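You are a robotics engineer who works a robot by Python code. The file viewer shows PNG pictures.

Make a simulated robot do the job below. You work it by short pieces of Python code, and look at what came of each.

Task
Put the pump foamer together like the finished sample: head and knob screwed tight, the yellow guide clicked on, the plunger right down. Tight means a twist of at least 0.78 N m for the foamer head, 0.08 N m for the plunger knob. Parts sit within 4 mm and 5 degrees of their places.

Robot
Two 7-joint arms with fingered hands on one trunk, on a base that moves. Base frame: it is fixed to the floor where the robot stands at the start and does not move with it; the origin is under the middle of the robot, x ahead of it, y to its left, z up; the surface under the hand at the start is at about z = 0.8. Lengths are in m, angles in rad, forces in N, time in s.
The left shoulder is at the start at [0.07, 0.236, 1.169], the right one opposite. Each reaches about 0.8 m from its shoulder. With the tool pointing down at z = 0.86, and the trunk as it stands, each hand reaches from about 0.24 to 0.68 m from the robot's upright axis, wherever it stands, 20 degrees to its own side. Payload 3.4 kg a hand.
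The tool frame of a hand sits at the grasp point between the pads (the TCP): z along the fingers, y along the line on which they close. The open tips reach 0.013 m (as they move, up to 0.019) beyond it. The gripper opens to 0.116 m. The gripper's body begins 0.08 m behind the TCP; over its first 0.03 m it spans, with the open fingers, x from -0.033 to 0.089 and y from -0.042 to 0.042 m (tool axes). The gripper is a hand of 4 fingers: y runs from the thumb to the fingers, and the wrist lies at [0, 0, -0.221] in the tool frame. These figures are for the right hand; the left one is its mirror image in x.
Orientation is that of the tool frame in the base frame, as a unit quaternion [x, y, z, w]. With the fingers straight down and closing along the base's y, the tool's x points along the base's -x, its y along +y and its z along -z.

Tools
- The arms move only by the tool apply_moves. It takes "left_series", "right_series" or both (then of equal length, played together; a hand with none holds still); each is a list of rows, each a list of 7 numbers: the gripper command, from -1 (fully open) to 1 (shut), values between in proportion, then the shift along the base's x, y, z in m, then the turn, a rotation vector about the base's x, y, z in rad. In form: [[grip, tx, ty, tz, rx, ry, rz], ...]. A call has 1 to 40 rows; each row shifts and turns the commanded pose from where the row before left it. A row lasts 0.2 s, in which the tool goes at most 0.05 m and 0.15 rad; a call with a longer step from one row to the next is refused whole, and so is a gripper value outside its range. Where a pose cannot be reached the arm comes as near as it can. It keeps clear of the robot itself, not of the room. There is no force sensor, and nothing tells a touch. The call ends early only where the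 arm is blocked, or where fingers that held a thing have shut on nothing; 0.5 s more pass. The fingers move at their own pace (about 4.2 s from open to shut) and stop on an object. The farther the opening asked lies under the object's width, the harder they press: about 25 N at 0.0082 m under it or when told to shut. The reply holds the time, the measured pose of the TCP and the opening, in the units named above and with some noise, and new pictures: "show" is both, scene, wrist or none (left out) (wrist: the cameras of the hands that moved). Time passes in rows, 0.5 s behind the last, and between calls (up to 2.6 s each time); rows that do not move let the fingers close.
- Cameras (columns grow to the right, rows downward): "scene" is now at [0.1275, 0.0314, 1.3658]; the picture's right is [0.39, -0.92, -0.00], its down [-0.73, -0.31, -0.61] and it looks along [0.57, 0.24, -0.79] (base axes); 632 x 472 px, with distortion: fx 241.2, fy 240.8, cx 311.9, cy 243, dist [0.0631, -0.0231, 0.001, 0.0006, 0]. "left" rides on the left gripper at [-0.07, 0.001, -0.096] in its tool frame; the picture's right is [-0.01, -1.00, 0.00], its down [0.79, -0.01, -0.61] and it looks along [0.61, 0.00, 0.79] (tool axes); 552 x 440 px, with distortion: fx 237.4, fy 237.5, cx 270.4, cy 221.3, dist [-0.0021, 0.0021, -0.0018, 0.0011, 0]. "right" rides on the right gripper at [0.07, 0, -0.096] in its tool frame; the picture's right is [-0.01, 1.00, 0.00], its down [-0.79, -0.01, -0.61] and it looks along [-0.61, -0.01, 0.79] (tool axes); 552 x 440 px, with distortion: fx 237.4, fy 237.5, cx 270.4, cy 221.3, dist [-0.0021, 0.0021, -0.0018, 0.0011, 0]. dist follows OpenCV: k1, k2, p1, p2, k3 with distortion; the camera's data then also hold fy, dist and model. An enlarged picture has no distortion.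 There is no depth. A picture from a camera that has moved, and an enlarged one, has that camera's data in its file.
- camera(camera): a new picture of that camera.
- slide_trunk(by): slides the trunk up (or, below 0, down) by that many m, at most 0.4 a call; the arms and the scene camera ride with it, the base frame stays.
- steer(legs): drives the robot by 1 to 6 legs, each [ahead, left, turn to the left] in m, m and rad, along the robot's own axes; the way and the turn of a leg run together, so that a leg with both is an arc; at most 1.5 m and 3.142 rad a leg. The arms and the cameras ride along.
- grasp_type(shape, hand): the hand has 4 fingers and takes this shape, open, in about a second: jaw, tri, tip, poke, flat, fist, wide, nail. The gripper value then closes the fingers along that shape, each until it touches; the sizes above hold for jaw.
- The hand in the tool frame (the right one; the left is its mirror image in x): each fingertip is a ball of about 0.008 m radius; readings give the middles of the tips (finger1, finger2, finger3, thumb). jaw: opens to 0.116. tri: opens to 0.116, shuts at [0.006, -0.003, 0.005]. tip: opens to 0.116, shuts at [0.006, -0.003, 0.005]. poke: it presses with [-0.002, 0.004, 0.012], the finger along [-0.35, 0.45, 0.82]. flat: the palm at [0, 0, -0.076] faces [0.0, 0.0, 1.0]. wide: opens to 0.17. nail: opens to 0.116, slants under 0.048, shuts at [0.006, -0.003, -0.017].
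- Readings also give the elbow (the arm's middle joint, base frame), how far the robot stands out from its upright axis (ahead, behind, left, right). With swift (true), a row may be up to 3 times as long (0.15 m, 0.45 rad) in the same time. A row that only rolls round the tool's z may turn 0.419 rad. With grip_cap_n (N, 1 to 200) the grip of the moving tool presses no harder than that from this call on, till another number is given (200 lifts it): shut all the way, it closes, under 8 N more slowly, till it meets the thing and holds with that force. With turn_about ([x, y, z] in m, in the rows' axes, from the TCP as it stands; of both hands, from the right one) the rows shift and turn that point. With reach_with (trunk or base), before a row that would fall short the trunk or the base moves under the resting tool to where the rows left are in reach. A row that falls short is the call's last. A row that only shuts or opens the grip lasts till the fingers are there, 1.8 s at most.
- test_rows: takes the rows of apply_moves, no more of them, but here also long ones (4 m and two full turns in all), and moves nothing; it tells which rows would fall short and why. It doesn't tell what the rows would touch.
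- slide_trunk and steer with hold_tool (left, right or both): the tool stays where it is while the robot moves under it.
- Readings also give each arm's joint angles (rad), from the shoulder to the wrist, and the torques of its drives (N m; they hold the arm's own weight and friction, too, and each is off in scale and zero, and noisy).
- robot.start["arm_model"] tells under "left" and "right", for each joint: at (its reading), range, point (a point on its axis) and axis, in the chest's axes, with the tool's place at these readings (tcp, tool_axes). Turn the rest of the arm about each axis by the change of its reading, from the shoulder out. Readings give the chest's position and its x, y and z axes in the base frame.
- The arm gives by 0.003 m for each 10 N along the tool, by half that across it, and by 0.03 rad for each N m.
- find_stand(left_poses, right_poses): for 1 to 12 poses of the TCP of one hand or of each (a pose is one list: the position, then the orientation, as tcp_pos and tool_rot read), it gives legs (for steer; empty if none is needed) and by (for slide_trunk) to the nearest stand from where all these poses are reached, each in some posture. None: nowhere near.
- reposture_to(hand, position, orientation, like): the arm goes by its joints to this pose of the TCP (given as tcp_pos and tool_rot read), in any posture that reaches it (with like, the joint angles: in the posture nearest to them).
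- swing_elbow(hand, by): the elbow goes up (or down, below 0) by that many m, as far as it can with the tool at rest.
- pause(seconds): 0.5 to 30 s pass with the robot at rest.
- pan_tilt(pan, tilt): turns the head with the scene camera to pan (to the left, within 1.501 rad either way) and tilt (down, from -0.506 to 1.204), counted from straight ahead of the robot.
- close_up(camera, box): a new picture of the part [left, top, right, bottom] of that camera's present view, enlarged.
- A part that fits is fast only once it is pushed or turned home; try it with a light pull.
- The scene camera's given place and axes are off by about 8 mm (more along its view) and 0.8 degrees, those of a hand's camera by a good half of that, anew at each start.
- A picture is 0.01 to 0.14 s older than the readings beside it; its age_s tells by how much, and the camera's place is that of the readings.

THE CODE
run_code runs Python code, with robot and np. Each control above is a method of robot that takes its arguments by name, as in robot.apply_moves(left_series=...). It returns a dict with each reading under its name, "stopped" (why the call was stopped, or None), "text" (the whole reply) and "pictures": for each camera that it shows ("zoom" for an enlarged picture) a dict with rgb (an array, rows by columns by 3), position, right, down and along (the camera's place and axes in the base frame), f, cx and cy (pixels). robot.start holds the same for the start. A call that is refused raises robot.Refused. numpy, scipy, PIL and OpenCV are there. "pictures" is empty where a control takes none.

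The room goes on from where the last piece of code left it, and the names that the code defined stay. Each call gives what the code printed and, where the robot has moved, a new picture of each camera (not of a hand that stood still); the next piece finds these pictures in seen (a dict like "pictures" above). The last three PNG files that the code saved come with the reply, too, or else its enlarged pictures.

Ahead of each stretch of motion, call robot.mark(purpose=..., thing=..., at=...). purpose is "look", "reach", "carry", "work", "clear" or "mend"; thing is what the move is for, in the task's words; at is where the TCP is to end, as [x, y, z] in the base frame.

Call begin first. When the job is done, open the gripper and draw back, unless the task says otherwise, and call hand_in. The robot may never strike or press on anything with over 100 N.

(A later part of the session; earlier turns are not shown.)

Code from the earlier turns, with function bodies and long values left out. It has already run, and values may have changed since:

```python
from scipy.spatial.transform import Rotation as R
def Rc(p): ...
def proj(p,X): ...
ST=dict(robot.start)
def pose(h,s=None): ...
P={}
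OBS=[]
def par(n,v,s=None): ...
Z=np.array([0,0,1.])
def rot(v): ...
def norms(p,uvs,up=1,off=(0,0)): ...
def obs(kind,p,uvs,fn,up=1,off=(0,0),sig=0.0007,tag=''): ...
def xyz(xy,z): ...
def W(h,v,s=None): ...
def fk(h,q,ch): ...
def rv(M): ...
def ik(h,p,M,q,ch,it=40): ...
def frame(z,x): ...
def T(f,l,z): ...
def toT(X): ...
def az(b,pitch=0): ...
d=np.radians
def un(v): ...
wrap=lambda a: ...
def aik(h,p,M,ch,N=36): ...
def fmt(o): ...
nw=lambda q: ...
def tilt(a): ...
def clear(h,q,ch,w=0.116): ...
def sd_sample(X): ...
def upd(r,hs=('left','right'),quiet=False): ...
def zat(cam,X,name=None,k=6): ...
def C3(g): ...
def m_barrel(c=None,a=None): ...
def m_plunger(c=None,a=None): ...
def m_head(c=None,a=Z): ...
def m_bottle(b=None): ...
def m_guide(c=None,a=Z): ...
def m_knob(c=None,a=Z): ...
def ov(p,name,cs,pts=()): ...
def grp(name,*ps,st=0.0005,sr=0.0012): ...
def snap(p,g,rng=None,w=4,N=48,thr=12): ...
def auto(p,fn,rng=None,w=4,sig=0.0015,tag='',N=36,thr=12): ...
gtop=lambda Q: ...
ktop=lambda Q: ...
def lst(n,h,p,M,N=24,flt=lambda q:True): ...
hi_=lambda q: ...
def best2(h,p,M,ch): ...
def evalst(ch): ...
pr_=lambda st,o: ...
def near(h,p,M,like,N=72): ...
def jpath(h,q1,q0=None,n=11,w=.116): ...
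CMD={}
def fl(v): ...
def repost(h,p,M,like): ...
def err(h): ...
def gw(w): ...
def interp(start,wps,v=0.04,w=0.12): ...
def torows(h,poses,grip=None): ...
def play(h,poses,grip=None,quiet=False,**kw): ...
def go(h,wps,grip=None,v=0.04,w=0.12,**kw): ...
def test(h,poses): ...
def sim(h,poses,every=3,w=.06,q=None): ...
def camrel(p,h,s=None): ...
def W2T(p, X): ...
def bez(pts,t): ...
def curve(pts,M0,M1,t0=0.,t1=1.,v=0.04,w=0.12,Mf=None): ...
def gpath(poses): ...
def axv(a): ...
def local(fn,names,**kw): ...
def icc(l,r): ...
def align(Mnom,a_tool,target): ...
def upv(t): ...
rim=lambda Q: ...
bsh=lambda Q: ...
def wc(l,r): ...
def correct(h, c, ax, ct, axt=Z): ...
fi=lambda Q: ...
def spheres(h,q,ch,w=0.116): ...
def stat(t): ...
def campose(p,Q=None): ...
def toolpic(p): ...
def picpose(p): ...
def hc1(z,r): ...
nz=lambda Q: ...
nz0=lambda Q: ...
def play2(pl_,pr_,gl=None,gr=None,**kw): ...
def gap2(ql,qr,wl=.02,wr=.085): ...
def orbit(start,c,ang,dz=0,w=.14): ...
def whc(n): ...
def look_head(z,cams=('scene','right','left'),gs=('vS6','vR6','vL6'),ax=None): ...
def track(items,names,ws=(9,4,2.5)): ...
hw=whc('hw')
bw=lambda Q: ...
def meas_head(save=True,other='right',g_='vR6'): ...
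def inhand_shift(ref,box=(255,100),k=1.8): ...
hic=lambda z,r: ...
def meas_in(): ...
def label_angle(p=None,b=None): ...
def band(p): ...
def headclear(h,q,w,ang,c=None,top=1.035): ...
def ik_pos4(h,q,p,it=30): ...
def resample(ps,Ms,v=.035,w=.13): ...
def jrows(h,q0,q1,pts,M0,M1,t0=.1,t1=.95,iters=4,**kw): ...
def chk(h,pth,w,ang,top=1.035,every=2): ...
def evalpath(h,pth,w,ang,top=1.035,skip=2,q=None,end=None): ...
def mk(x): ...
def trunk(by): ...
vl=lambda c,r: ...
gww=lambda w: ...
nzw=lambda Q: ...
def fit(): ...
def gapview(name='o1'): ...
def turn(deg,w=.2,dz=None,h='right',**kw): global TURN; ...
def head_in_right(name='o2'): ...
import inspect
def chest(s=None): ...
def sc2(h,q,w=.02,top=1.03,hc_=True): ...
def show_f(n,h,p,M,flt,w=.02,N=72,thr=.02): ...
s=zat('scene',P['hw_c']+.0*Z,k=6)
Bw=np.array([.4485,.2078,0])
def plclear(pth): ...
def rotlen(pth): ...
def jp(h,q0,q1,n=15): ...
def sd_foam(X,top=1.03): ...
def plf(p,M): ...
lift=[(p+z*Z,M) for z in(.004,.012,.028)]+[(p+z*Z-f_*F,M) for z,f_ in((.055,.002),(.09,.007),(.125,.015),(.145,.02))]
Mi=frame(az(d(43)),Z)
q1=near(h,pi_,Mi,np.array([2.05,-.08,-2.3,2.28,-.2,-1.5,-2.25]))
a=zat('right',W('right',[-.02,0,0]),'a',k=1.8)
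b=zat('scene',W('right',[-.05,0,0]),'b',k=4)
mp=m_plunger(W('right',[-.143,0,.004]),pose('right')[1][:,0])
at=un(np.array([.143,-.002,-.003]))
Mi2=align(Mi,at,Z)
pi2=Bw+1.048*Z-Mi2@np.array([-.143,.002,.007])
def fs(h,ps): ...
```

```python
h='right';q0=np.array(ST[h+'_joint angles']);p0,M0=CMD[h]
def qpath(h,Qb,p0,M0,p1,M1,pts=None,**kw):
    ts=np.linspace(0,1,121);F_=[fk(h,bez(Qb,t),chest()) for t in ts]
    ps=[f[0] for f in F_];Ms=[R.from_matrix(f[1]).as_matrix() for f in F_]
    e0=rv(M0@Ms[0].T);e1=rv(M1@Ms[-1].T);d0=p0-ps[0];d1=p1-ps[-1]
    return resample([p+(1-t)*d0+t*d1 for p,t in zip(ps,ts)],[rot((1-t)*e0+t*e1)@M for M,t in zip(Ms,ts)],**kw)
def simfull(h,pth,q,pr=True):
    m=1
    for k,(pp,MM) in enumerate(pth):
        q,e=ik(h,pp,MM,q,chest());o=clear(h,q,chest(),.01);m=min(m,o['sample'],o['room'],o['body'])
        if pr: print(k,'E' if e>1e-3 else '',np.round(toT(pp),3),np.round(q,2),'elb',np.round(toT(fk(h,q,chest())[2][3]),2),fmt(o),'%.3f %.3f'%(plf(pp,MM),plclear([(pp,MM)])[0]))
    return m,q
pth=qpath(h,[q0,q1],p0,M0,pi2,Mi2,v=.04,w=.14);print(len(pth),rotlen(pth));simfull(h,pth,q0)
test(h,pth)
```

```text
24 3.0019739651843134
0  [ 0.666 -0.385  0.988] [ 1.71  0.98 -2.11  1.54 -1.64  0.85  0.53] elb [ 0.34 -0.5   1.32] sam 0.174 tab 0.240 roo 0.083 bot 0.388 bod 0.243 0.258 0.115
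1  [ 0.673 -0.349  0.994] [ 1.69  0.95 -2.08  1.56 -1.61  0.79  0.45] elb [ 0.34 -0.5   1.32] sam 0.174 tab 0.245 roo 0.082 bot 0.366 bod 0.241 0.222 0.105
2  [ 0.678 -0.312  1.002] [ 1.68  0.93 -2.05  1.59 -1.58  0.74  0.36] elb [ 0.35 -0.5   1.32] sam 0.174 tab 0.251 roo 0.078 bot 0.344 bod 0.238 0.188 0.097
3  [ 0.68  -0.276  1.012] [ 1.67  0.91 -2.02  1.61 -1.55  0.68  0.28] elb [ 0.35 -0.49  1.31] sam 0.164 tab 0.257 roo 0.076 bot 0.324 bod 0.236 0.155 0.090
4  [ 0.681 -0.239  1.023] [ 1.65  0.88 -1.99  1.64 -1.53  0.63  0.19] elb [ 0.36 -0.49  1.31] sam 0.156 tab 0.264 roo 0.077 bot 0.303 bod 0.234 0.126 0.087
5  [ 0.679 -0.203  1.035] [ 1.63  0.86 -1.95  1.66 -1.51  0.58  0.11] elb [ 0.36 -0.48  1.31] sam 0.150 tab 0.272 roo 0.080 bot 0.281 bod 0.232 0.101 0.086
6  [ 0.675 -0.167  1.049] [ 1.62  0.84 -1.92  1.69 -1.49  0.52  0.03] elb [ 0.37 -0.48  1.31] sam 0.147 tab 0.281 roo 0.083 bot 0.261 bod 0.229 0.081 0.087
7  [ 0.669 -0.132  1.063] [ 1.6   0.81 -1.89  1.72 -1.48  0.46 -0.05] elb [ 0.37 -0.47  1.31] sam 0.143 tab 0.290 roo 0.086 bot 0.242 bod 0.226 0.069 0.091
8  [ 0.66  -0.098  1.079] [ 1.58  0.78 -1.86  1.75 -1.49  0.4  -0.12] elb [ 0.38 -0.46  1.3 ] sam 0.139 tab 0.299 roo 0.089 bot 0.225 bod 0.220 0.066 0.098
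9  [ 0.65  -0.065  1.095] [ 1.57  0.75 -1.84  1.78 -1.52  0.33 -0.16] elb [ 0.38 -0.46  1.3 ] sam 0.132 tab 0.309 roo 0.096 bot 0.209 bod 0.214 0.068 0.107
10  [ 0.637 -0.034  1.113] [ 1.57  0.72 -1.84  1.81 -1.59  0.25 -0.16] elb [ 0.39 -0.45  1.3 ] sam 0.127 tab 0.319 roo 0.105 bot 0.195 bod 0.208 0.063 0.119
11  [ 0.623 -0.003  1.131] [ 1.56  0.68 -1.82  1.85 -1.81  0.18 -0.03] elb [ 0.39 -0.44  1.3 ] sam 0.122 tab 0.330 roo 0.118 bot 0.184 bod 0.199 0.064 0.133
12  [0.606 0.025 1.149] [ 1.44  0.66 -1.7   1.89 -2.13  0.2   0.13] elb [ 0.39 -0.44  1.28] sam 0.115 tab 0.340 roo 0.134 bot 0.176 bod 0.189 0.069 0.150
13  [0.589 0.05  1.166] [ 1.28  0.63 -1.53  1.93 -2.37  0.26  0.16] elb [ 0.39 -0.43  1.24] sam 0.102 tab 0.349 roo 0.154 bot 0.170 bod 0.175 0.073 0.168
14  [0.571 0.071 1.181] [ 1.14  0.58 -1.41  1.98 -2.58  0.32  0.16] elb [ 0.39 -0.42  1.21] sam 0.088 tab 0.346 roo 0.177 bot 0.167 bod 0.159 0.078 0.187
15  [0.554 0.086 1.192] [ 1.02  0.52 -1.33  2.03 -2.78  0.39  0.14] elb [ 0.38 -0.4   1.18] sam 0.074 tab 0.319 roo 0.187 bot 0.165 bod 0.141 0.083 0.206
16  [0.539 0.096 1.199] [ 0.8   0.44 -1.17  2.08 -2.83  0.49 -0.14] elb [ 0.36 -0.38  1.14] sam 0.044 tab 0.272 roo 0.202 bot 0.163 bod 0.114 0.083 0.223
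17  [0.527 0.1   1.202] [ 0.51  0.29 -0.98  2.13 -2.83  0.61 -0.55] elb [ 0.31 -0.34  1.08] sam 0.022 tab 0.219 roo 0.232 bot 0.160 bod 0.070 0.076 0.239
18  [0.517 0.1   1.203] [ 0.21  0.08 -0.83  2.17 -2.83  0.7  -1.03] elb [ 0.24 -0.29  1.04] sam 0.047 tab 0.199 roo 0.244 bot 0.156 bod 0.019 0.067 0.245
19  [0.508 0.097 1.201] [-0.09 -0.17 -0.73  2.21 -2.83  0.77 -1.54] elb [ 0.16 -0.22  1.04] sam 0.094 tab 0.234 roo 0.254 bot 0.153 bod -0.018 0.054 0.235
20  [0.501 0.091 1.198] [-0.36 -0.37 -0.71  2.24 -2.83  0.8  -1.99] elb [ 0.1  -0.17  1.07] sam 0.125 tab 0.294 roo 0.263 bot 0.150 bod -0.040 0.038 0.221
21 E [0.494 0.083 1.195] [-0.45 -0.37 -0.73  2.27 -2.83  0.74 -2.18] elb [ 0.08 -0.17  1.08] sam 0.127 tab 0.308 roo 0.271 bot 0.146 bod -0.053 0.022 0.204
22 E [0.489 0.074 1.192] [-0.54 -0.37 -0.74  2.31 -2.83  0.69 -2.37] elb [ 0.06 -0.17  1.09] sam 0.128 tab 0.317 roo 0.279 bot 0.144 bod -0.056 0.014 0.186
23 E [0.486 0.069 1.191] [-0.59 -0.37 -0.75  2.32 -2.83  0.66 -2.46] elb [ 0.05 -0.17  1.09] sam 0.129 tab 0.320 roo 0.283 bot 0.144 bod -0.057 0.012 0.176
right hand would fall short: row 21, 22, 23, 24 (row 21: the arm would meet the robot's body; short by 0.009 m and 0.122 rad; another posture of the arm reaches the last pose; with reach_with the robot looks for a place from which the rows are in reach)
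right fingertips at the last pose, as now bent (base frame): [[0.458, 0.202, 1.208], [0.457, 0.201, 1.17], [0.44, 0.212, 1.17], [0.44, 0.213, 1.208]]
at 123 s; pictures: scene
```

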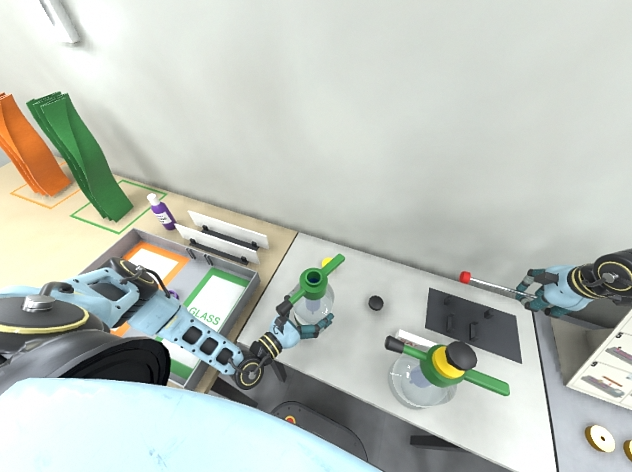

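```python
import time
def mkp(x,n=26):
    a=rv(Mi2@M0.T);ts=np.linspace(0,1,n+1)
    pts=[p0,T(*x[6:9]),T(*x[9:12]),pi2]
    return [(bez(pts,t),rot(t*a+4*t*(1-t)*x[:3]+10*t*(1-t)*(1-2*t)*x[3:6])@M0) for t in ts]
def integ(h,q0,q1,pts,sw=1.,n=60,e5=1.,e6=1.,e7=1.):
    # TCP path, j6 and j5+j7 prescribed; j5 softly; orthogonal to the null space
    q=q0.copy();out=[q.copy()]
    for k in range(1,n+1):
        t=k/n;a,A,P_,ax=fk(h,q,chest());J=np.r_[np.cross(ax,a-P_).T,.3*ax.T];nv=np.linalg.svd(J)[2][-1]
        tq=q0+np.array([t,t,t,t,t**e5,t**e6,t**e7])*(q1-q0);I=np.eye(7)
        Aq=np.r_[100*J[:3],[30*nv,10*I[5],3*(I[4]+I[6]),I[4],sw*I[2]]];b=np.r_[100*(bez(pts,t)-a),0,10*(tq-q)[5],3*(tq-q)[[4,6]].sum(),.3*(tq-q)[4],.3*sw*(tq-q)[2]]
        q=q+np.linalg.lstsq(Aq,b,rcond=None)[0];out.append(q.copy())
    return np.array(out)
def qs2path(h,Q,p0,M0,p1,M1,**kw):
    ts=np.linspace(0,1,len(Q));F_=[fk(h,q,chest()) for q in Q]
    ps=[f[0] for f in F_];Ms=[R.from_matrix(f[1]).as_matrix() for f in F_]
    e0=rv(M0@Ms[0].T);e1=rv(M1@Ms[-1].T);d0=p0-ps[0];d1=p1-ps[-1];s=np.clip((ts-.45)/.55,0,1)**2
    return resample([p+(1-t)*d0+t*d1 for p,t in zip(ps,ts)],[rot((1-t)*e0+t*e1)@M for M,t in zip(Ms,s)],**kw)
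pts=[p0,T(.66,-.30,1.10),T(.58,0.,1.24),pi2]
fam=sorted([q for q in aik(h,p0,M0,chest(),48) if q[5]>0],key=lambda q:np.linalg.norm(q-q0))[:7];print(np.round([q[2] for q in fam],2))
res=[]
for sw in(.3,1,3):
  for e5,e6,e7 in((1,1,1),(.7,1,1),(.7,1,1.5),(.6,.8,1.6),(.7,1.4,1),(.7,1.4,1.4)):
    Q=integ(h,q0,q1,pts,sw,e5=e5,e6=e6,e7=e7);pth=qs2path(h,Q,p0,M0,pi2,Mi2,v=.04,w=.14)
    o=[simfull(h,pth,q,False) for q in fam];res.append(pth)
    print(len(res)-1,sw,e5,e6,e7,len(pth),round(rotlen(pth),2),np.round([m for m,q in o],3),np.round(o[0][1],2))
```

```text
[-2.03 -2.24 -2.42 -1.79 -1.54 -1.29 -1.06]
0 0.3 1 1 1 23 2.88 [ 0.042  0.042  0.042 -0.058 -0.058 -0.058 -0.058] [ 2.09 -0.05 -2.28  2.32 -0.15 -1.46 -2.26]
1 0.3 0.7 1 1 24 3.06 [ 0.042  0.042  0.042  0.042 -0.058 -0.058 -0.058] [ 2.24 -0.17 -2.32  2.32 -0.07 -1.48 -2.08]
2 0.3 0.7 1 1.5 27 3.49 [ 0.042  0.042  0.042  0.038 -0.058 -0.058 -0.058] [ 2.4  -0.33 -2.35  2.32  0.03 -1.49 -1.88]
3 0.3 0.6 0.8 1.6 29 3.72 [ 0.042  0.042  0.042  0.041 -0.058 -0.058 -0.058] [ 2.39 -0.32 -2.35  2.32  0.02 -1.49 -1.89]
4 0.3 0.7 1.4 1 25 3.12 [ 0.042  0.042  0.042  0.042 -0.059 -0.059 -0.059] [ 2.31 -0.25 -2.34  2.32 -0.02 -1.49 -1.98]
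5 0.3 0.7 1.4 1.4 27 3.46 [ 0.038  0.038  0.038  0.038 -0.058 -0.058 -0.058] [ 2.41 -0.34 -2.36  2.32  0.04 -1.49 -1.86]
6 1 1 1 1 23 2.87 [ 0.042  0.042  0.042 -0.058 -0.058 -0.058 -0.058] [ 2.09 -0.05 -2.28  2.32 -0.15 -1.46 -2.25]
7 1 0.7 1 1 24 3.05 [ 0.042  0.042  0.042 -0.058 -0.058 -0.058 -0.058] [ 2.23 -0.17 -2.32  2.32 -0.07 -1.48 -2.09]
8 1 0.7 1 1.5 27 3.48 [ 0.042  0.042  0.042 -0.059 -0.059 -0.059 -0.059] [ 2.37 -0.3  -2.35  2.32  0.01 -1.49 -1.91]
9 1 0.6 0.8 1.6 29 3.71 [ 0.042  0.042  0.042 -0.058 -0.058 -0.058 -0.058] [ 2.39 -0.32 -2.35  2.32  0.02 -1.49 -1.89]
10 1 0.7 1.4 1 24 3.06 [ 0.042  0.042  0.042 -0.058 -0.058 -0.058 -0.058] [ 2.32 -0.25 -2.34  2.32 -0.02 -1.49 -1.97]
11 1 0.7 1.4 1.4 26 3.38 [ 0.037  0.039  0.042 -0.058 -0.058 -0.058 -0.058] [ 2.42 -0.34 -2.36  2.32  0.04 -1.49 -1.85]
12 3 1 1 1 23 2.88 [ 0.042  0.042  0.042 -0.058 -0.058 -0.058 -0.058] [ 2.    0.03 -2.24  2.32 -0.2  -1.44 -2.37]
13 3 0.7 1 1 24 3.06 [ 0.042  0.042  0.042 -0.057 -0.057 -0.057 -0.057] [ 2.12 -0.07 -2.29  2.32 -0.13 -1.47 -2.22]
14 3 0.7 1 1.5 27 3.51 [ 0.042  0.042  0.042 -0.058 -0.058 -0.058 -0.058] [ 2.21 -0.15 -2.32  2.32 -0.08 -1.48 -2.11]
15 3 0.6 0.8 1.6 29 3.76 [ 0.042  0.042  0.042 -0.058 -0.058 -0.058 -0.058] [ 2.23 -0.17 -2.32  2.32 -0.07 -1.48 -2.08]
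16 3 0.7 1.4 1 24 3.03 [ 0.042  0.042  0.042 -0.058 -0.058 -0.058 -0.058] [ 2.13 -0.08 -2.29  2.32 -0.13 -1.47 -2.21]
17 3 0.7 1.4 1.4 26 3.37 [ 0.042  0.042  0.042 -0.059 -0.059 -0.059 -0.059] [ 2.17 -0.11 -2.3   2.32 -0.11 -1.47 -2.17]
at 123 s; pictures: none, as the robot has not moved
```

```python
pth=res[1];simfull(h,pth,q0)
dn=interp((pi2,Mi2),[(pi2-.13*Z,Mi2)],.02)
for i in(1,0,4,7,13):print(i,end=' ');test(h,res[i]+dn)
```

```text
0  [ 0.664 -0.4    0.992] [ 1.71  1.02 -2.1   1.55 -1.63  0.84  0.59] elb [ 0.33 -0.51  1.32] sam 0.177 tab 0.244 roo 0.068 bot 0.403 bod 0.247 0.274 0.105
1  [ 0.663 -0.388  1.004] [ 1.7   1.1  -2.07  1.6  -1.56  0.76  0.52] elb [ 0.31 -0.52  1.32] sam 0.174 tab 0.253 roo 0.068 bot 0.406 bod 0.253 0.264 0.107
2  [ 0.662 -0.373  1.018] [ 1.69  1.17 -2.03  1.65 -1.48  0.67  0.42] elb [ 0.29 -0.53  1.31] sam 0.169 tab 0.261 roo 0.073 bot 0.406 bod 0.259 0.254 0.117
3  [ 0.659 -0.356  1.032] [ 1.66  1.23 -1.99  1.71 -1.39  0.57  0.3 ] elb [ 0.28 -0.54  1.31] sam 0.165 tab 0.267 roo 0.082 bot 0.403 bod 0.263 0.244 0.120
4  [ 0.656 -0.335  1.048] [ 1.62  1.28 -1.96  1.77 -1.3   0.47  0.17] elb [ 0.27 -0.54  1.3 ] sam 0.160 tab 0.270 roo 0.096 bot 0.395 bod 0.266 0.233 0.120
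5  [ 0.652 -0.312  1.064] [ 1.58  1.31 -1.92  1.84 -1.22  0.35  0.03] elb [ 0.26 -0.55  1.3 ] sam 0.156 tab 0.274 roo 0.111 bot 0.382 bod 0.262 0.223 0.122
6  [ 0.646 -0.285  1.082] [ 1.52  1.34 -1.88  1.92 -1.14  0.23 -0.11] elb [ 0.25 -0.55  1.3 ] sam 0.140 tab 0.280 roo 0.116 bot 0.365 bod 0.253 0.211 0.125
7  [ 0.639 -0.254  1.1  ] [ 1.43  1.34 -1.81  2.   -1.08  0.1  -0.25] elb [ 0.25 -0.55  1.29] sam 0.122 tab 0.288 roo 0.123 bot 0.343 bod 0.239 0.200 0.129
8  [ 0.63  -0.223  1.117] [ 1.49  1.32 -1.89  2.07 -1.12 -0.04 -0.28] elb [ 0.26 -0.55  1.29] sam 0.108 tab 0.300 roo 0.131 bot 0.321 bod 0.224 0.189 0.136
9  [ 0.623 -0.198  1.13 ] [ 1.78  1.25 -2.2   2.13 -1.   -0.15 -0.45] elb [ 0.27 -0.54  1.32] sam 0.100 tab 0.316 roo 0.138 bot 0.303 bod 0.212 0.174 0.140
10  [ 0.614 -0.169  1.144] [ 1.92  1.16 -2.34  2.19 -0.9  -0.27 -0.63] elb [ 0.29 -0.53  1.33] sam 0.092 tab 0.327 roo 0.147 bot 0.283 bod 0.196 0.161 0.148
11  [ 0.605 -0.14   1.157] [ 1.99  1.06 -2.41  2.23 -0.81 -0.39 -0.78] elb [ 0.31 -0.52  1.35] sam 0.086 tab 0.337 roo 0.157 bot 0.264 bod 0.181 0.145 0.156
12  [ 0.595 -0.114  1.167] [ 2.05  0.95 -2.45  2.27 -0.74 -0.5  -0.91] elb [ 0.33 -0.5   1.37] sam 0.086 tab 0.345 roo 0.168 bot 0.248 bod 0.166 0.126 0.161
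13  [ 0.586 -0.09   1.176] [ 2.09  0.84 -2.47  2.3  -0.68 -0.61 -1.03] elb [ 0.34 -0.48  1.39] sam 0.089 tab 0.352 roo 0.177 bot 0.234 bod 0.153 0.109 0.162
14  [ 0.576 -0.067  1.184] [ 2.12  0.73 -2.48  2.33 -0.61 -0.71 -1.15] elb [ 0.36 -0.46  1.4 ] sam 0.093 tab 0.359 roo 0.185 bot 0.221 bod 0.142 0.095 0.163
15  [ 0.567 -0.046  1.19 ] [ 2.15  0.63 -2.47  2.35 -0.55 -0.8  -1.27] elb [ 0.37 -0.44  1.42] sam 0.098 tab 0.360 roo 0.194 bot 0.210 bod 0.131 0.081 0.165
16  [ 0.557 -0.027  1.195] [ 2.17  0.52 -2.46  2.36 -0.49 -0.89 -1.38] elb [ 0.38 -0.41  1.43] sam 0.100 tab 0.358 roo 0.204 bot 0.200 bod 0.121 0.069 0.167
17  [ 0.547 -0.008  1.198] [ 2.19  0.41 -2.44  2.36 -0.43 -0.98 -1.49] elb [ 0.39 -0.38  1.44] sam 0.104 tab 0.356 roo 0.214 bot 0.191 bod 0.112 0.057 0.170
18  [0.537 0.01  1.2  ] [ 2.21  0.3  -2.42  2.37 -0.37 -1.07 -1.6 ] elb [ 0.39 -0.36  1.45] sam 0.108 tab 0.352 roo 0.225 bot 0.182 bod 0.104 0.047 0.173
19  [0.526 0.026 1.201] [ 2.22  0.2  -2.4   2.36 -0.3  -1.17 -1.71] elb [ 0.4  -0.33  1.46] sam 0.114 tab 0.348 roo 0.236 bot 0.174 bod 0.091 0.038 0.176
20  [0.515 0.041 1.201] [ 2.22  0.09 -2.37  2.36 -0.24 -1.26 -1.82] elb [ 0.4  -0.3   1.46] sam 0.120 tab 0.343 roo 0.249 bot 0.167 bod 0.078 0.030 0.178
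21  [0.503 0.054 1.198] [ 2.23 -0.01 -2.35  2.35 -0.17 -1.35 -1.93] elb [ 0.4  -0.27  1.46] sam 0.128 tab 0.337 roo 0.262 bot 0.159 bod 0.064 0.022 0.179
22  [0.492 0.065 1.194] [ 2.23 -0.12 -2.33  2.33 -0.11 -1.44 -2.04] elb [ 0.39 -0.24  1.46] sam 0.135 tab 0.330 roo 0.275 bot 0.153 bod 0.049 0.015 0.178
23  [0.486 0.069 1.191] [ 2.23 -0.17 -2.32  2.32 -0.07 -1.48 -2.09] elb [ 0.39 -0.23  1.46] sam 0.139 tab 0.326 roo 0.282 bot 0.149 bod 0.042 0.012 0.176
1 every row is in reach
right fingertips at the last pose, as now bent (base frame): [[0.458, 0.202, 1.078], [0.457, 0.201, 1.04], [0.44, 0.212, 1.04], [0.44, 0.212, 1.078]]
0 every row is in reach
right fingertips at the last pose, as now bent (base frame): [[0.458, 0.202, 1.078], [0.457, 0.202, 1.04], [0.44, 0.213, 1.04], [0.44, 0.213, 1.078]]
4 every row is in reach
right fingertips at the last pose, as now bent (base frame): [[0.458, 0.202, 1.078], [0.457, 0.202, 1.04], [0.44, 0.213, 1.04], [0.44, 0.213, 1.078]]
7 every row is in reach
right fingertips at the last pose, as now bent (base frame): [[0.458, 0.202, 1.078], [0.457, 0.202, 1.04], [0.44, 0.213, 1.04], [0.44, 0.213, 1.078]]
13 every row is in reach
right fingertips at the last pose, as now bent (base frame): [[0.458, 0.202, 1.078], [0.457, 0.202, 1.04], [0.44, 0.213, 1.04], [0.44, 0.213, 1.078]]
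at 123 s; pictures: scene
```

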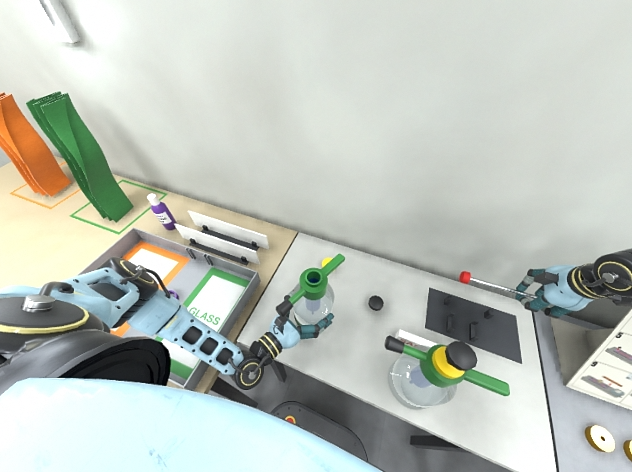

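```python
play(h,pth[:15])
if ST['right_joint angles'][5]<-.3 and ST['right_elbow'][2]>1.3 and not ST['stopped']:
    play(h,pth[15:])
    a=zat('right',W('right',[-.13,0,0.005]),'a',k=5);b=zat('scene',Bw+1.09*Z,'b',k=3)
    mp=m_plunger(W('right',[-.143,.002,.007]),pose('right')[1]@at)+m_head(Bw+.9728*Z)
    ov(a,'o1',mp);ov(b,'o2',mp)
```

```text
! right joints allow a turn about the tool's z of [6.283, -1.92]
t 126.3 right p [0.5714 0.0994 1.1823] T [ 0.5761 -0.067   1.1823] z [ 0.439  0.883 -0.169] x [ 0.853 -0.35   0.387] w 0.0066 
   q [1.873, 0.901, -2.218, 2.328, -0.492, -0.588, -1.461] elbT [ 0.346 -0.491  1.348] tau [9.72, -0.58, 5.32, 0.53, -0.47, -0.47, -0.08]
  err right [-0.0002  0.0003 -0.0013] [-0.0004 -0.0006  0.0034] chest z 1.3105
  clr sam 0.094 tab 0.359 roo 0.186 bot 0.221 bod 0.141
! right joints allow a turn about the tool's z of [6.283, -1.047]
t 129.3 right p [0.4464 0.2036 1.1894] T [0.4858 0.0684 1.1894] z [ 0.51   0.86  -0.026] x [0.026 0.015 1.   ] w 0.0066 
   q [2.007, 0.023, -2.248, 2.33, -0.194, -1.454, -2.354] elbT [ 0.421 -0.277  1.41 ] tau [10.35, 3.26, 4.0, -0.02, -0.82, -0.67, -0.02]
  err right [-0.0001 -0.0008 -0.0017] [-0.0038  0.0031 -0.003 ] chest z 1.3093
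  clr sam 0.137 tab 0.325 roo 0.284 bot 0.149 bod 0.040
at 129 s; pictures: scene, right, b.png, o1.png, o2.png
```

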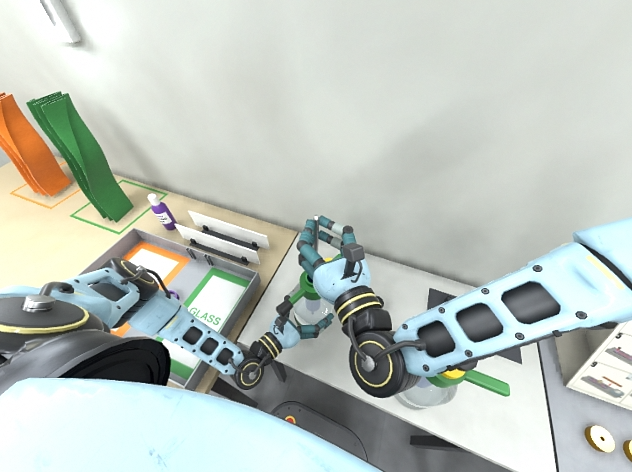

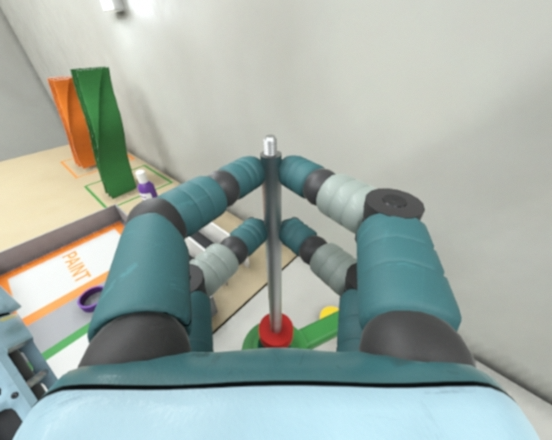

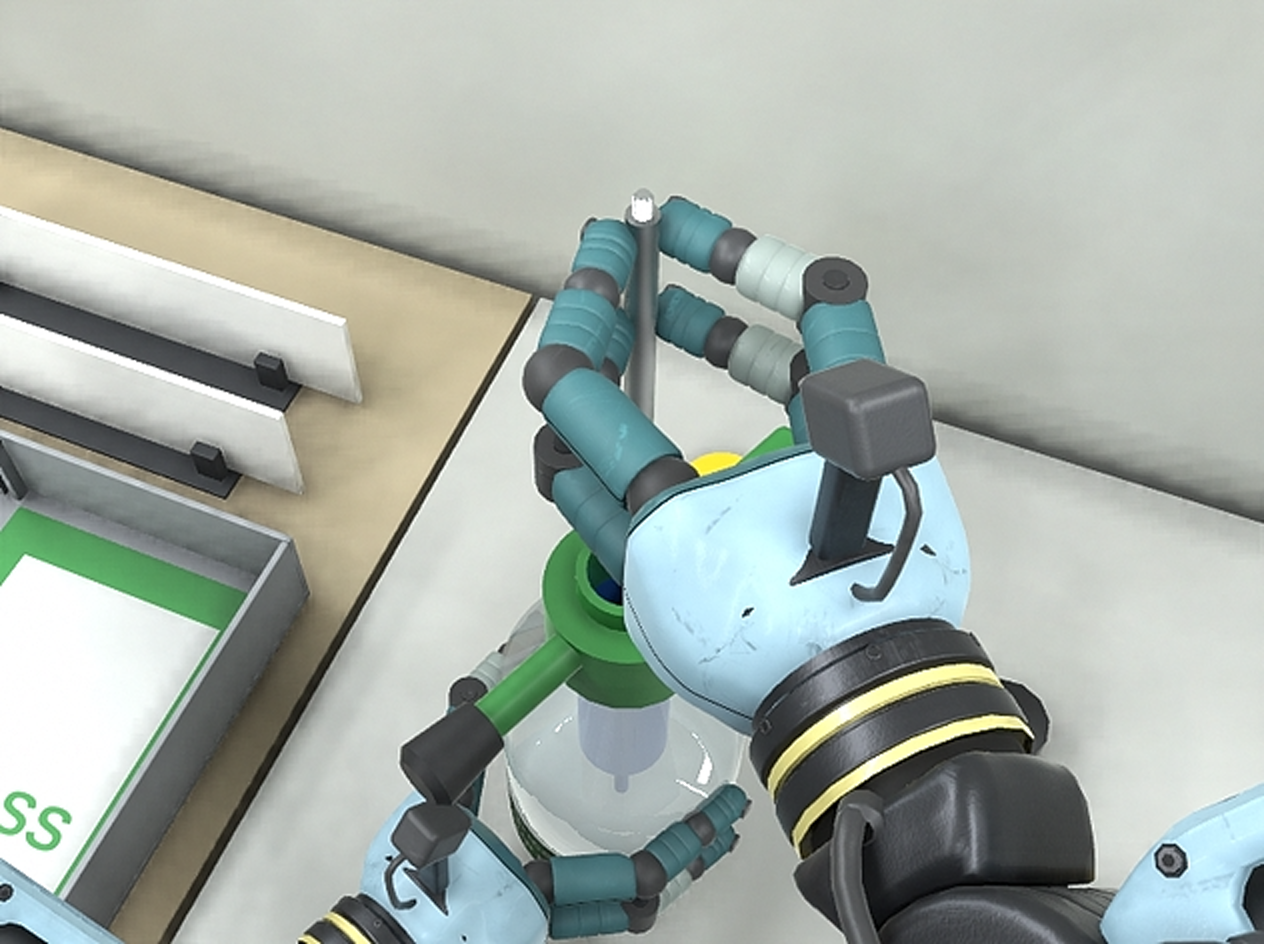

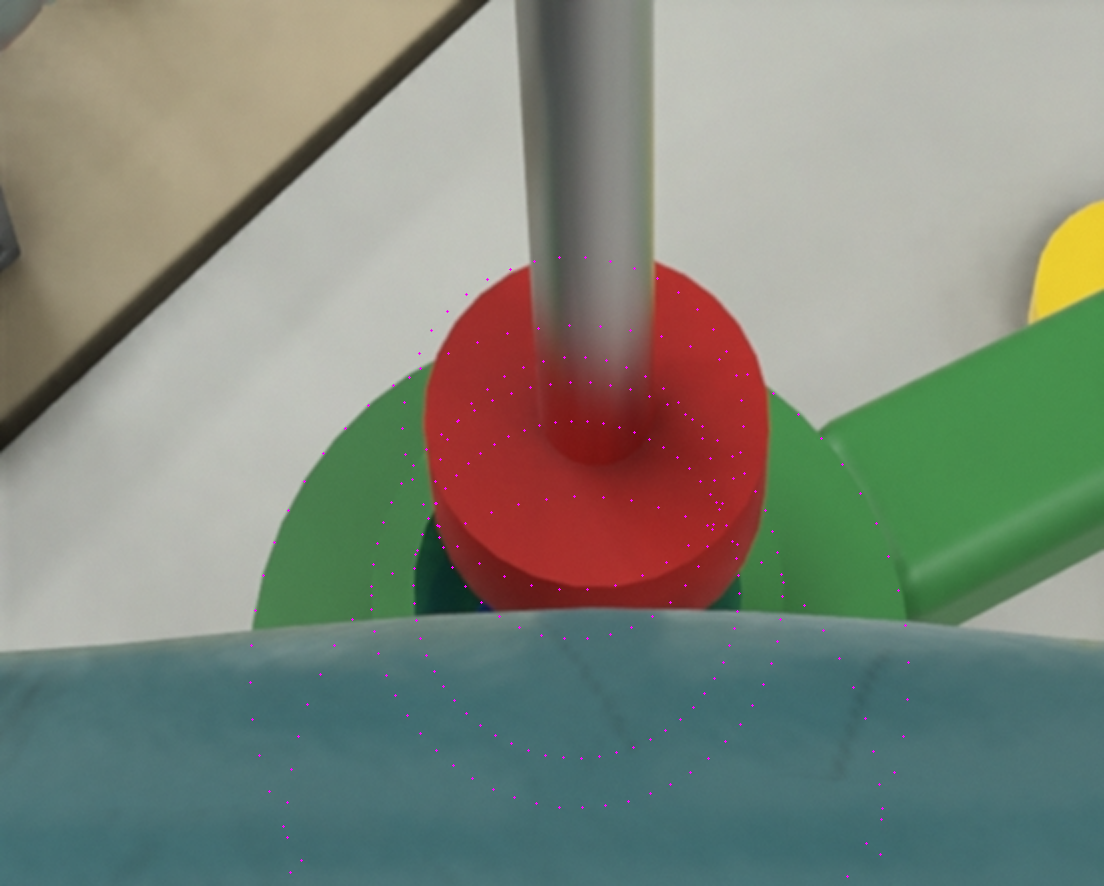

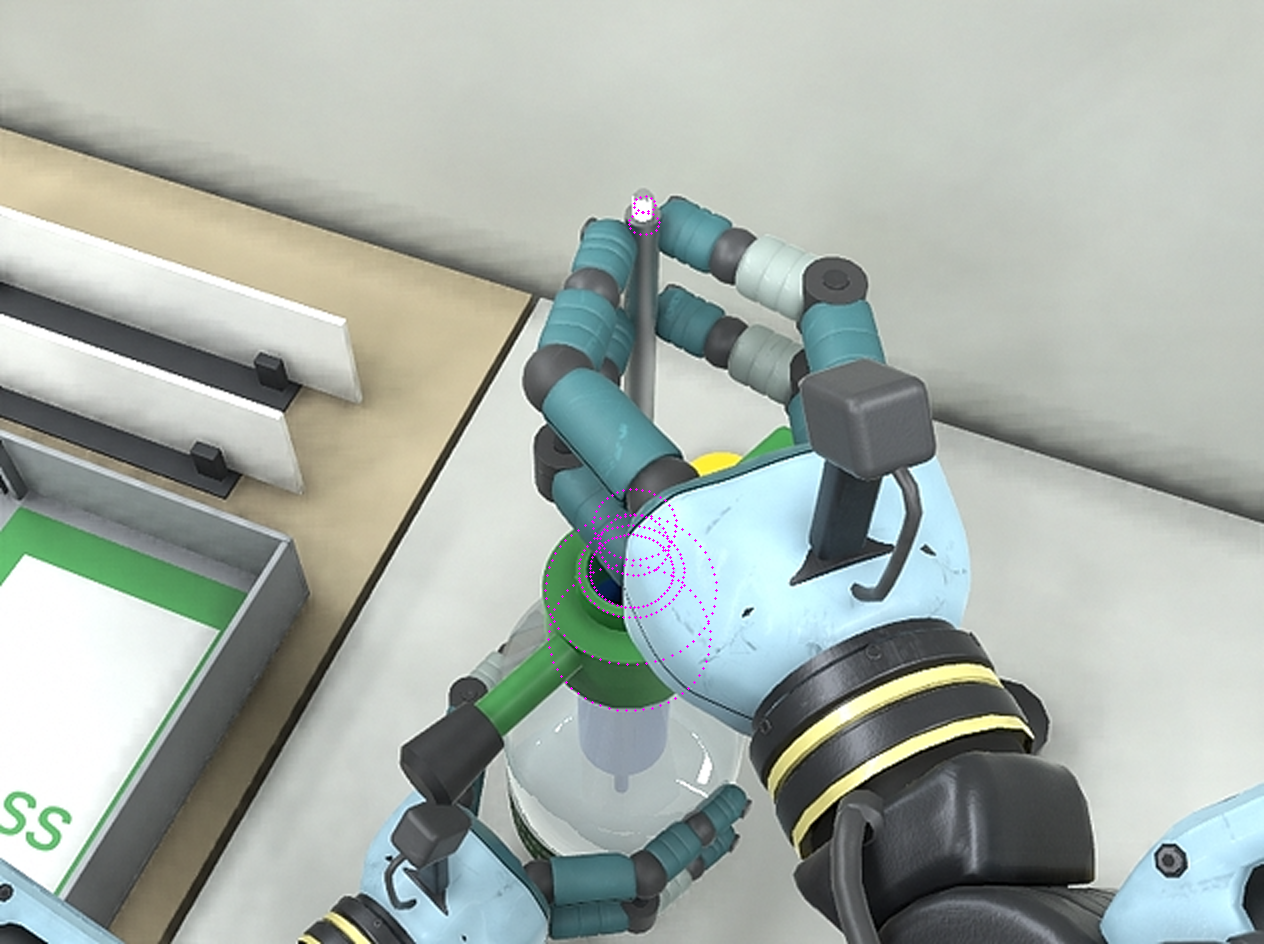

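```python
P['p_Ls']=.171;P['p_L']=.179;P['p_rr']=.0045
def samepose(p,ref):
    # give hand picture p the hand pose of picture ref
    a,A=picpose(ref);b,B_=picpose(p);D=A@B_.T;c=p['cam']
    p['_R']=D@p['_R'];p['position']=a+D@(np.array(p['position'])+P[c+'_b']-b)-P[c+'_b']
    return p
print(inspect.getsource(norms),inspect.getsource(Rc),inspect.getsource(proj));print({k:v for k,v in a.items() if k not in('rgb',)})
a2=zat('right',W('right',[.02,0,0.004]),'a2',k=5);samepose(a2,a)
b2=zat('scene',W('right',[.02,0,0.004]),'b2',k=6)
par('pw_c',W('right',[-.143,.003,.007]),.01);par('pw_t',[0,0],.03)
def pw(z,r): return lambda Q:(Q['pw_c']+(Q[z] if z else 0)*upv(Q['pw_t']),upv(Q['pw_t']),Q[r])
```

```text
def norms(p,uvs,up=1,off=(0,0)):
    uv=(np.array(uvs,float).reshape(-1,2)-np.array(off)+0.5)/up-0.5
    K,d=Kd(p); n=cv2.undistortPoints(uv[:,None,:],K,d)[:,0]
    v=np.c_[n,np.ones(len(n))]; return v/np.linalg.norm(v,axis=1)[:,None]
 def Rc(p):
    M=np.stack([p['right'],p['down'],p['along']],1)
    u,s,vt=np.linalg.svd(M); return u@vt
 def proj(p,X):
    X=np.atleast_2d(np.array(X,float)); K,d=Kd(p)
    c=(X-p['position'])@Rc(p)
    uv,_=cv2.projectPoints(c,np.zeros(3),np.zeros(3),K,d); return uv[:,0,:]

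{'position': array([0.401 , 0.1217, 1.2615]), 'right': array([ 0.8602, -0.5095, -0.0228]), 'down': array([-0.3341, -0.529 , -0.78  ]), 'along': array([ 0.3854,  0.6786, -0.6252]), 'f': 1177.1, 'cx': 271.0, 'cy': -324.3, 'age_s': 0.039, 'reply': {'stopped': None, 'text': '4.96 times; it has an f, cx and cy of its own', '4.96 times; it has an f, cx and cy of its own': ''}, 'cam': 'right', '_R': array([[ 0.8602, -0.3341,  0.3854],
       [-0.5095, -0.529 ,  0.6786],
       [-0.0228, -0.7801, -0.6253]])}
at 129 s; pictures: a2.png, b2.png
```

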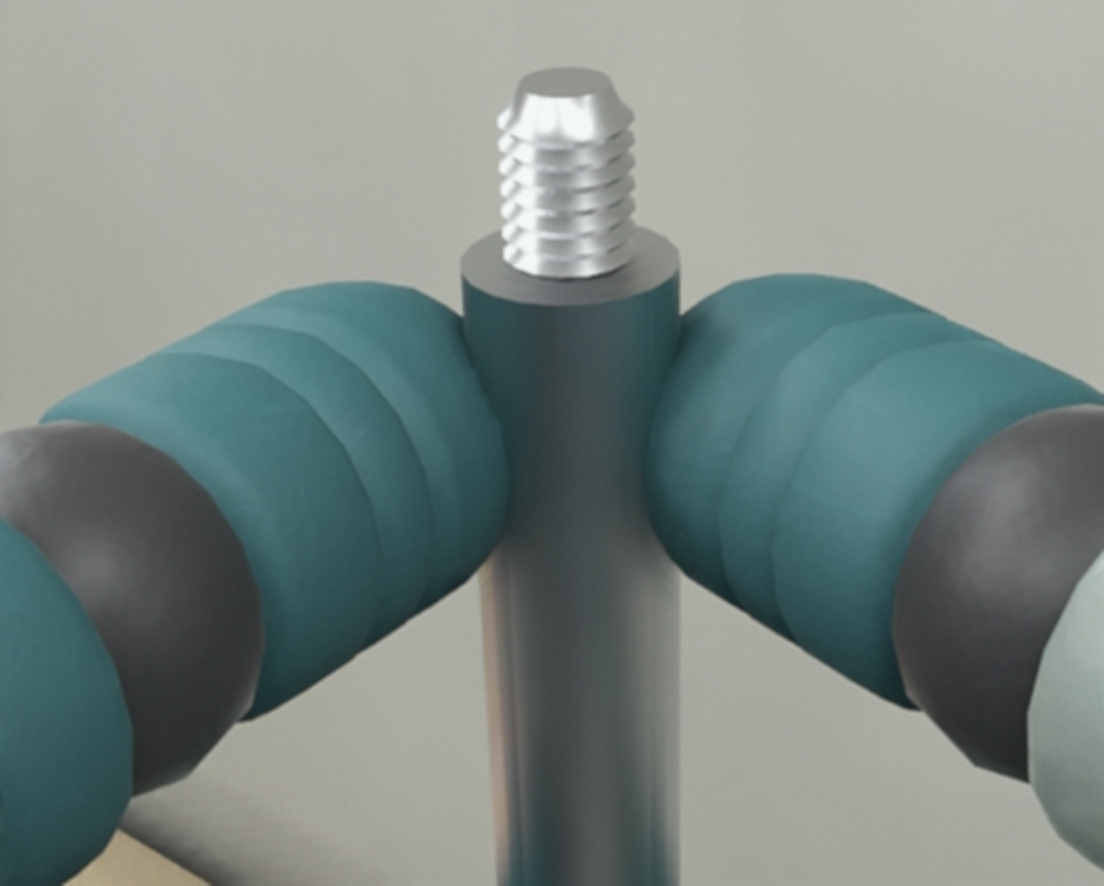

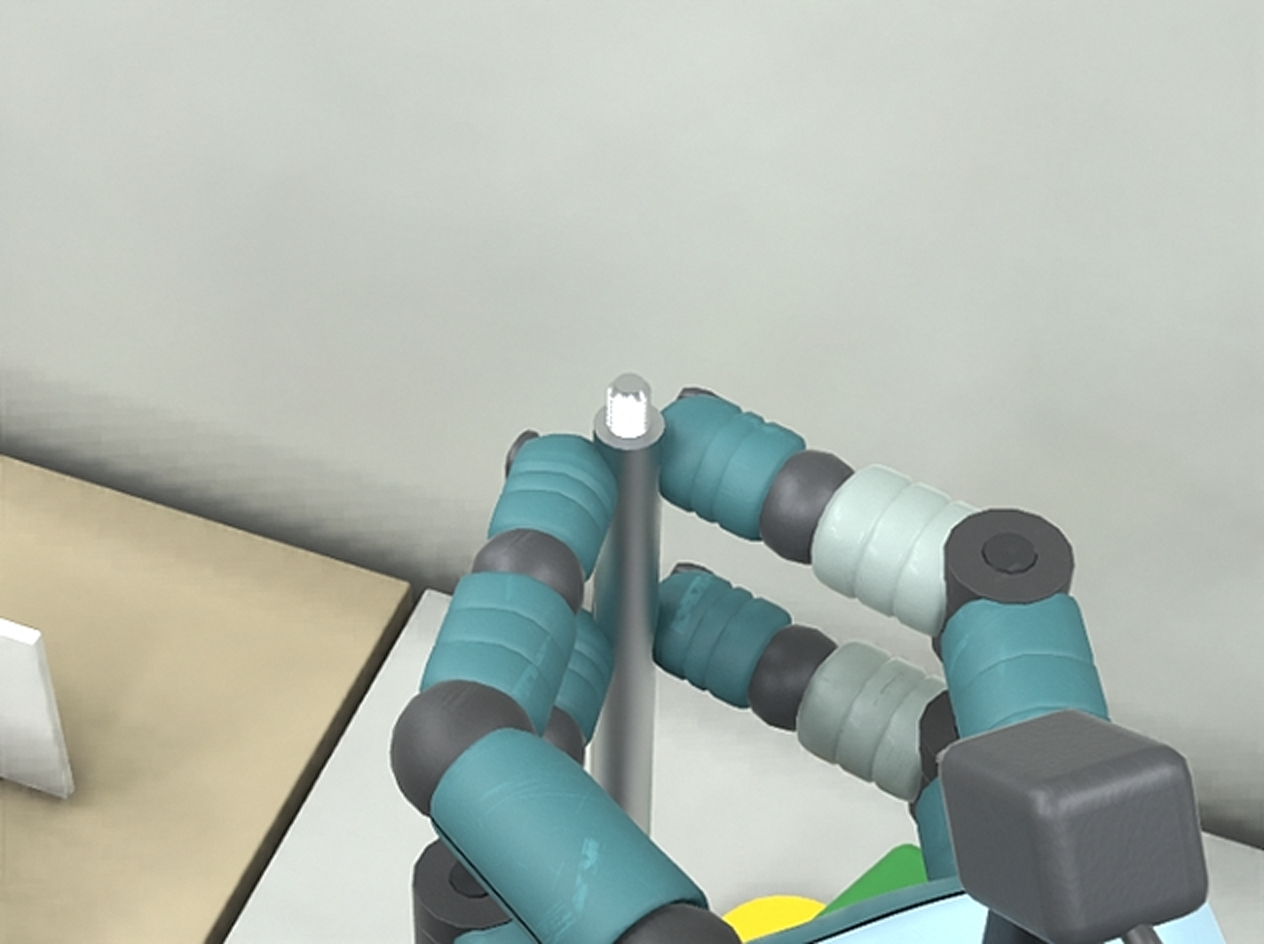

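```python
P['p_rr']=.005;par('p_tt',.002)
grp('vR8',a,a2,st=.001,sr=.002);grp('vS8',b,b2)
P['hw_c']=Bw+.9728*Z;P['hw_t']=np.zeros(2)
def fit():
    obs('circ',a,[(424,425),(430,375),(455,318),(497,281),(527,266),(657,263),(700,286),(740,327),(764,380),(769,425),(598,586),(540,577),(660,574),(480,540),(720,534)],pw('p_h','p_R'),2,sig=.0006,tag='pist')
    obs('circ',a2,[(461,266),(680,258),(571,304),(515,299),(630,296),(480,240),(660,235)],pw('p_Ls','p_rr'),2,sig=.0007,tag='sh')
    obs('pt',a2,[(566,82)],lambda Q:pw('p_L','p_tt')(Q)[0],2,sig=.0007,tag='tip')
    obs('circ',b2,[(594,427),(664,427),(629,450),(605,444),(653,444)],pw('p_Ls','p_rr'),2,sig=.0005,tag='shS')
    obs('pt',b2,[(629,383)],lambda Q:pw('p_L','p_tt')(Q)[0],2,sig=.0005,tag='tipS')
    obs('cyl',b2,[(591,760),(654,720),(650,830),(660,560)],pw('p_Ls','p_rr'),2,sig=.0007,tag='rodS')
    obs('cyl',a,[(516,10),(530,255),(654,10),(654,255)],pw('p_Ls','p_rr'),2,sig=.0007,tag='rod')
    obs('circ',a,[(253,625),(263,573),(287,510),(325,452),(372,402),(428,364),(770,389),(810,425),(904,610)],hw('h_cap','h_R'),2,sig=.0006,tag='cap')
    obs('circ',a,[(415,605),(415,570),(422,540),(433,516),(742,600),(740,578)],hw('h_top','h_ri'),2,sig=.0006,tag='hole')
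    auto(s,hw('h_top','h_ri'),None,w=3,sig=.0007);auto(s,hw(None,'h_R'),[(-130,-20)],w=3,sig=.002)
    OBS.append(dict(kind='raw',fn=lambda Q:Q['hw_c'][2]-.9730,sig=.0007,tag='z'))
ob=local(fit,['pw_c','pw_t','hw_c','vR8_t','vR8_r','vS8_t','p_rr','p_L'])
print('offset',P['pw_c']-P['hw_c']-P['h_top']*Z,'tool',W2T(a,P['pw_c']),W2T(a,pw('p_Ls','p_rr')(P)[0]))
```

```text
36;  10; pw_c [0.4496 0.2056 1.0471] +- [0.0003 0.0003 0.0007]
pw_t [-0.0003  0.0099] +- [0.0021 0.0024]
hw_c [0.4483 0.2077 0.9732] +- [0.0003 0.0002 0.0006]
vR8_t [-0.0002  0.0008 -0.0004] +- [0.0005 0.0005 0.0006]
vR8_r [-0.0015 -0.0005  0.0002] +- [0.0016 0.0015 0.002 ]
vS8_t [ 0.0002 -0.0008 -0.0002] +- [0.0004 0.0004 0.0004]
p_rr 0.005 +- [0.]
p_L 0.179 +- [0.0001]
rms 0.40399757084389937 bad: []
offset [ 0.0013 -0.0021  0.0215] tool [-0.1429  0.0029  0.006 ] [ 0.0281 -0.0001  0.0032]
at 129 s; pictures: none, as the robot has not moved
```

```python
Bw=np.array([.4483,.2077,0]);ZC=.9732+P['h_top']
pn,Mn=correct('right',P['pw_c'],upv(P['pw_t']),Bw+(ZC+.003)*Z)
play('right',[(pn+.010*Z,Mn),(pn+.003*Z,Mn),(pn,Mn)])
PT=np.array([-.1429,.0029,.006]);AT=un(np.array([.0281,-.0001,.0032])-PT)
def meas_p(pist=True):
    a=zat('right',W('right',[-.125,0,0.005]),k=5);pp,A=picpose(a);P['pw_c']=pp+A@PT;v=A@AT;P['pw_t']=v[:2]/v[2];P['hw_c']=Bw+.9732*Z
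    par('hxy',Bw[:2],.01)
    hf=lambda z,r:(lambda Q:(xyz(Q['hxy'],.9732+Q[z]),Z,Q[r]))
    e=track([(a,hf('h_cap','h_R'),[(35,60),(120,165)],.0007),(a,hf('h_top','h_ri'),[(-10,25),(155,190)],.001)],['hxy'],(7,4,2.5))
    print(e,'piston',P['pw_c'],'tilt',P['pw_t'],'head',P['hxy'],'off',P['pw_c'][:2]-P['hxy'])
    ov(a,'o1',m_plunger(P['pw_c'],v)[1:2]+m_head(xyz(P['hxy'],.9732)));return a
a=meas_p();b=zat('scene',Bw+1.06*Z,'b',k=5)
```

```text
! right joints allow a turn about the tool's z of [6.283, -0.873]
t 130.2 right p [0.4452 0.2046 1.1703] T [0.485  0.0697 1.1703] z [ 0.508  0.861 -0.012] x [0.022 0.001 1.   ] w 0.0066 
   q [1.951, -0.016, -2.29, 2.297, -0.246, -1.496, -2.337] elbT [ 0.427 -0.267  1.392] tau [9.29, 1.86, 4.0, -0.45, -0.8, -0.78, -0.03]
  err right [ 0.     -0.0004 -0.0023] [-0.0002 -0.0009 -0.0012] chest z 1.3093
  clr sam 0.124 tab 0.306 roo 0.287 bot 0.133 bod 0.038
0.23 piston [0.4469 0.2084 1.029 ] tilt [-0.0002 -0.0014] head [0.4471 0.2086] off [-0.0002 -0.0002]
at 130 s; pictures: scene, right, o1.png, b.png
```

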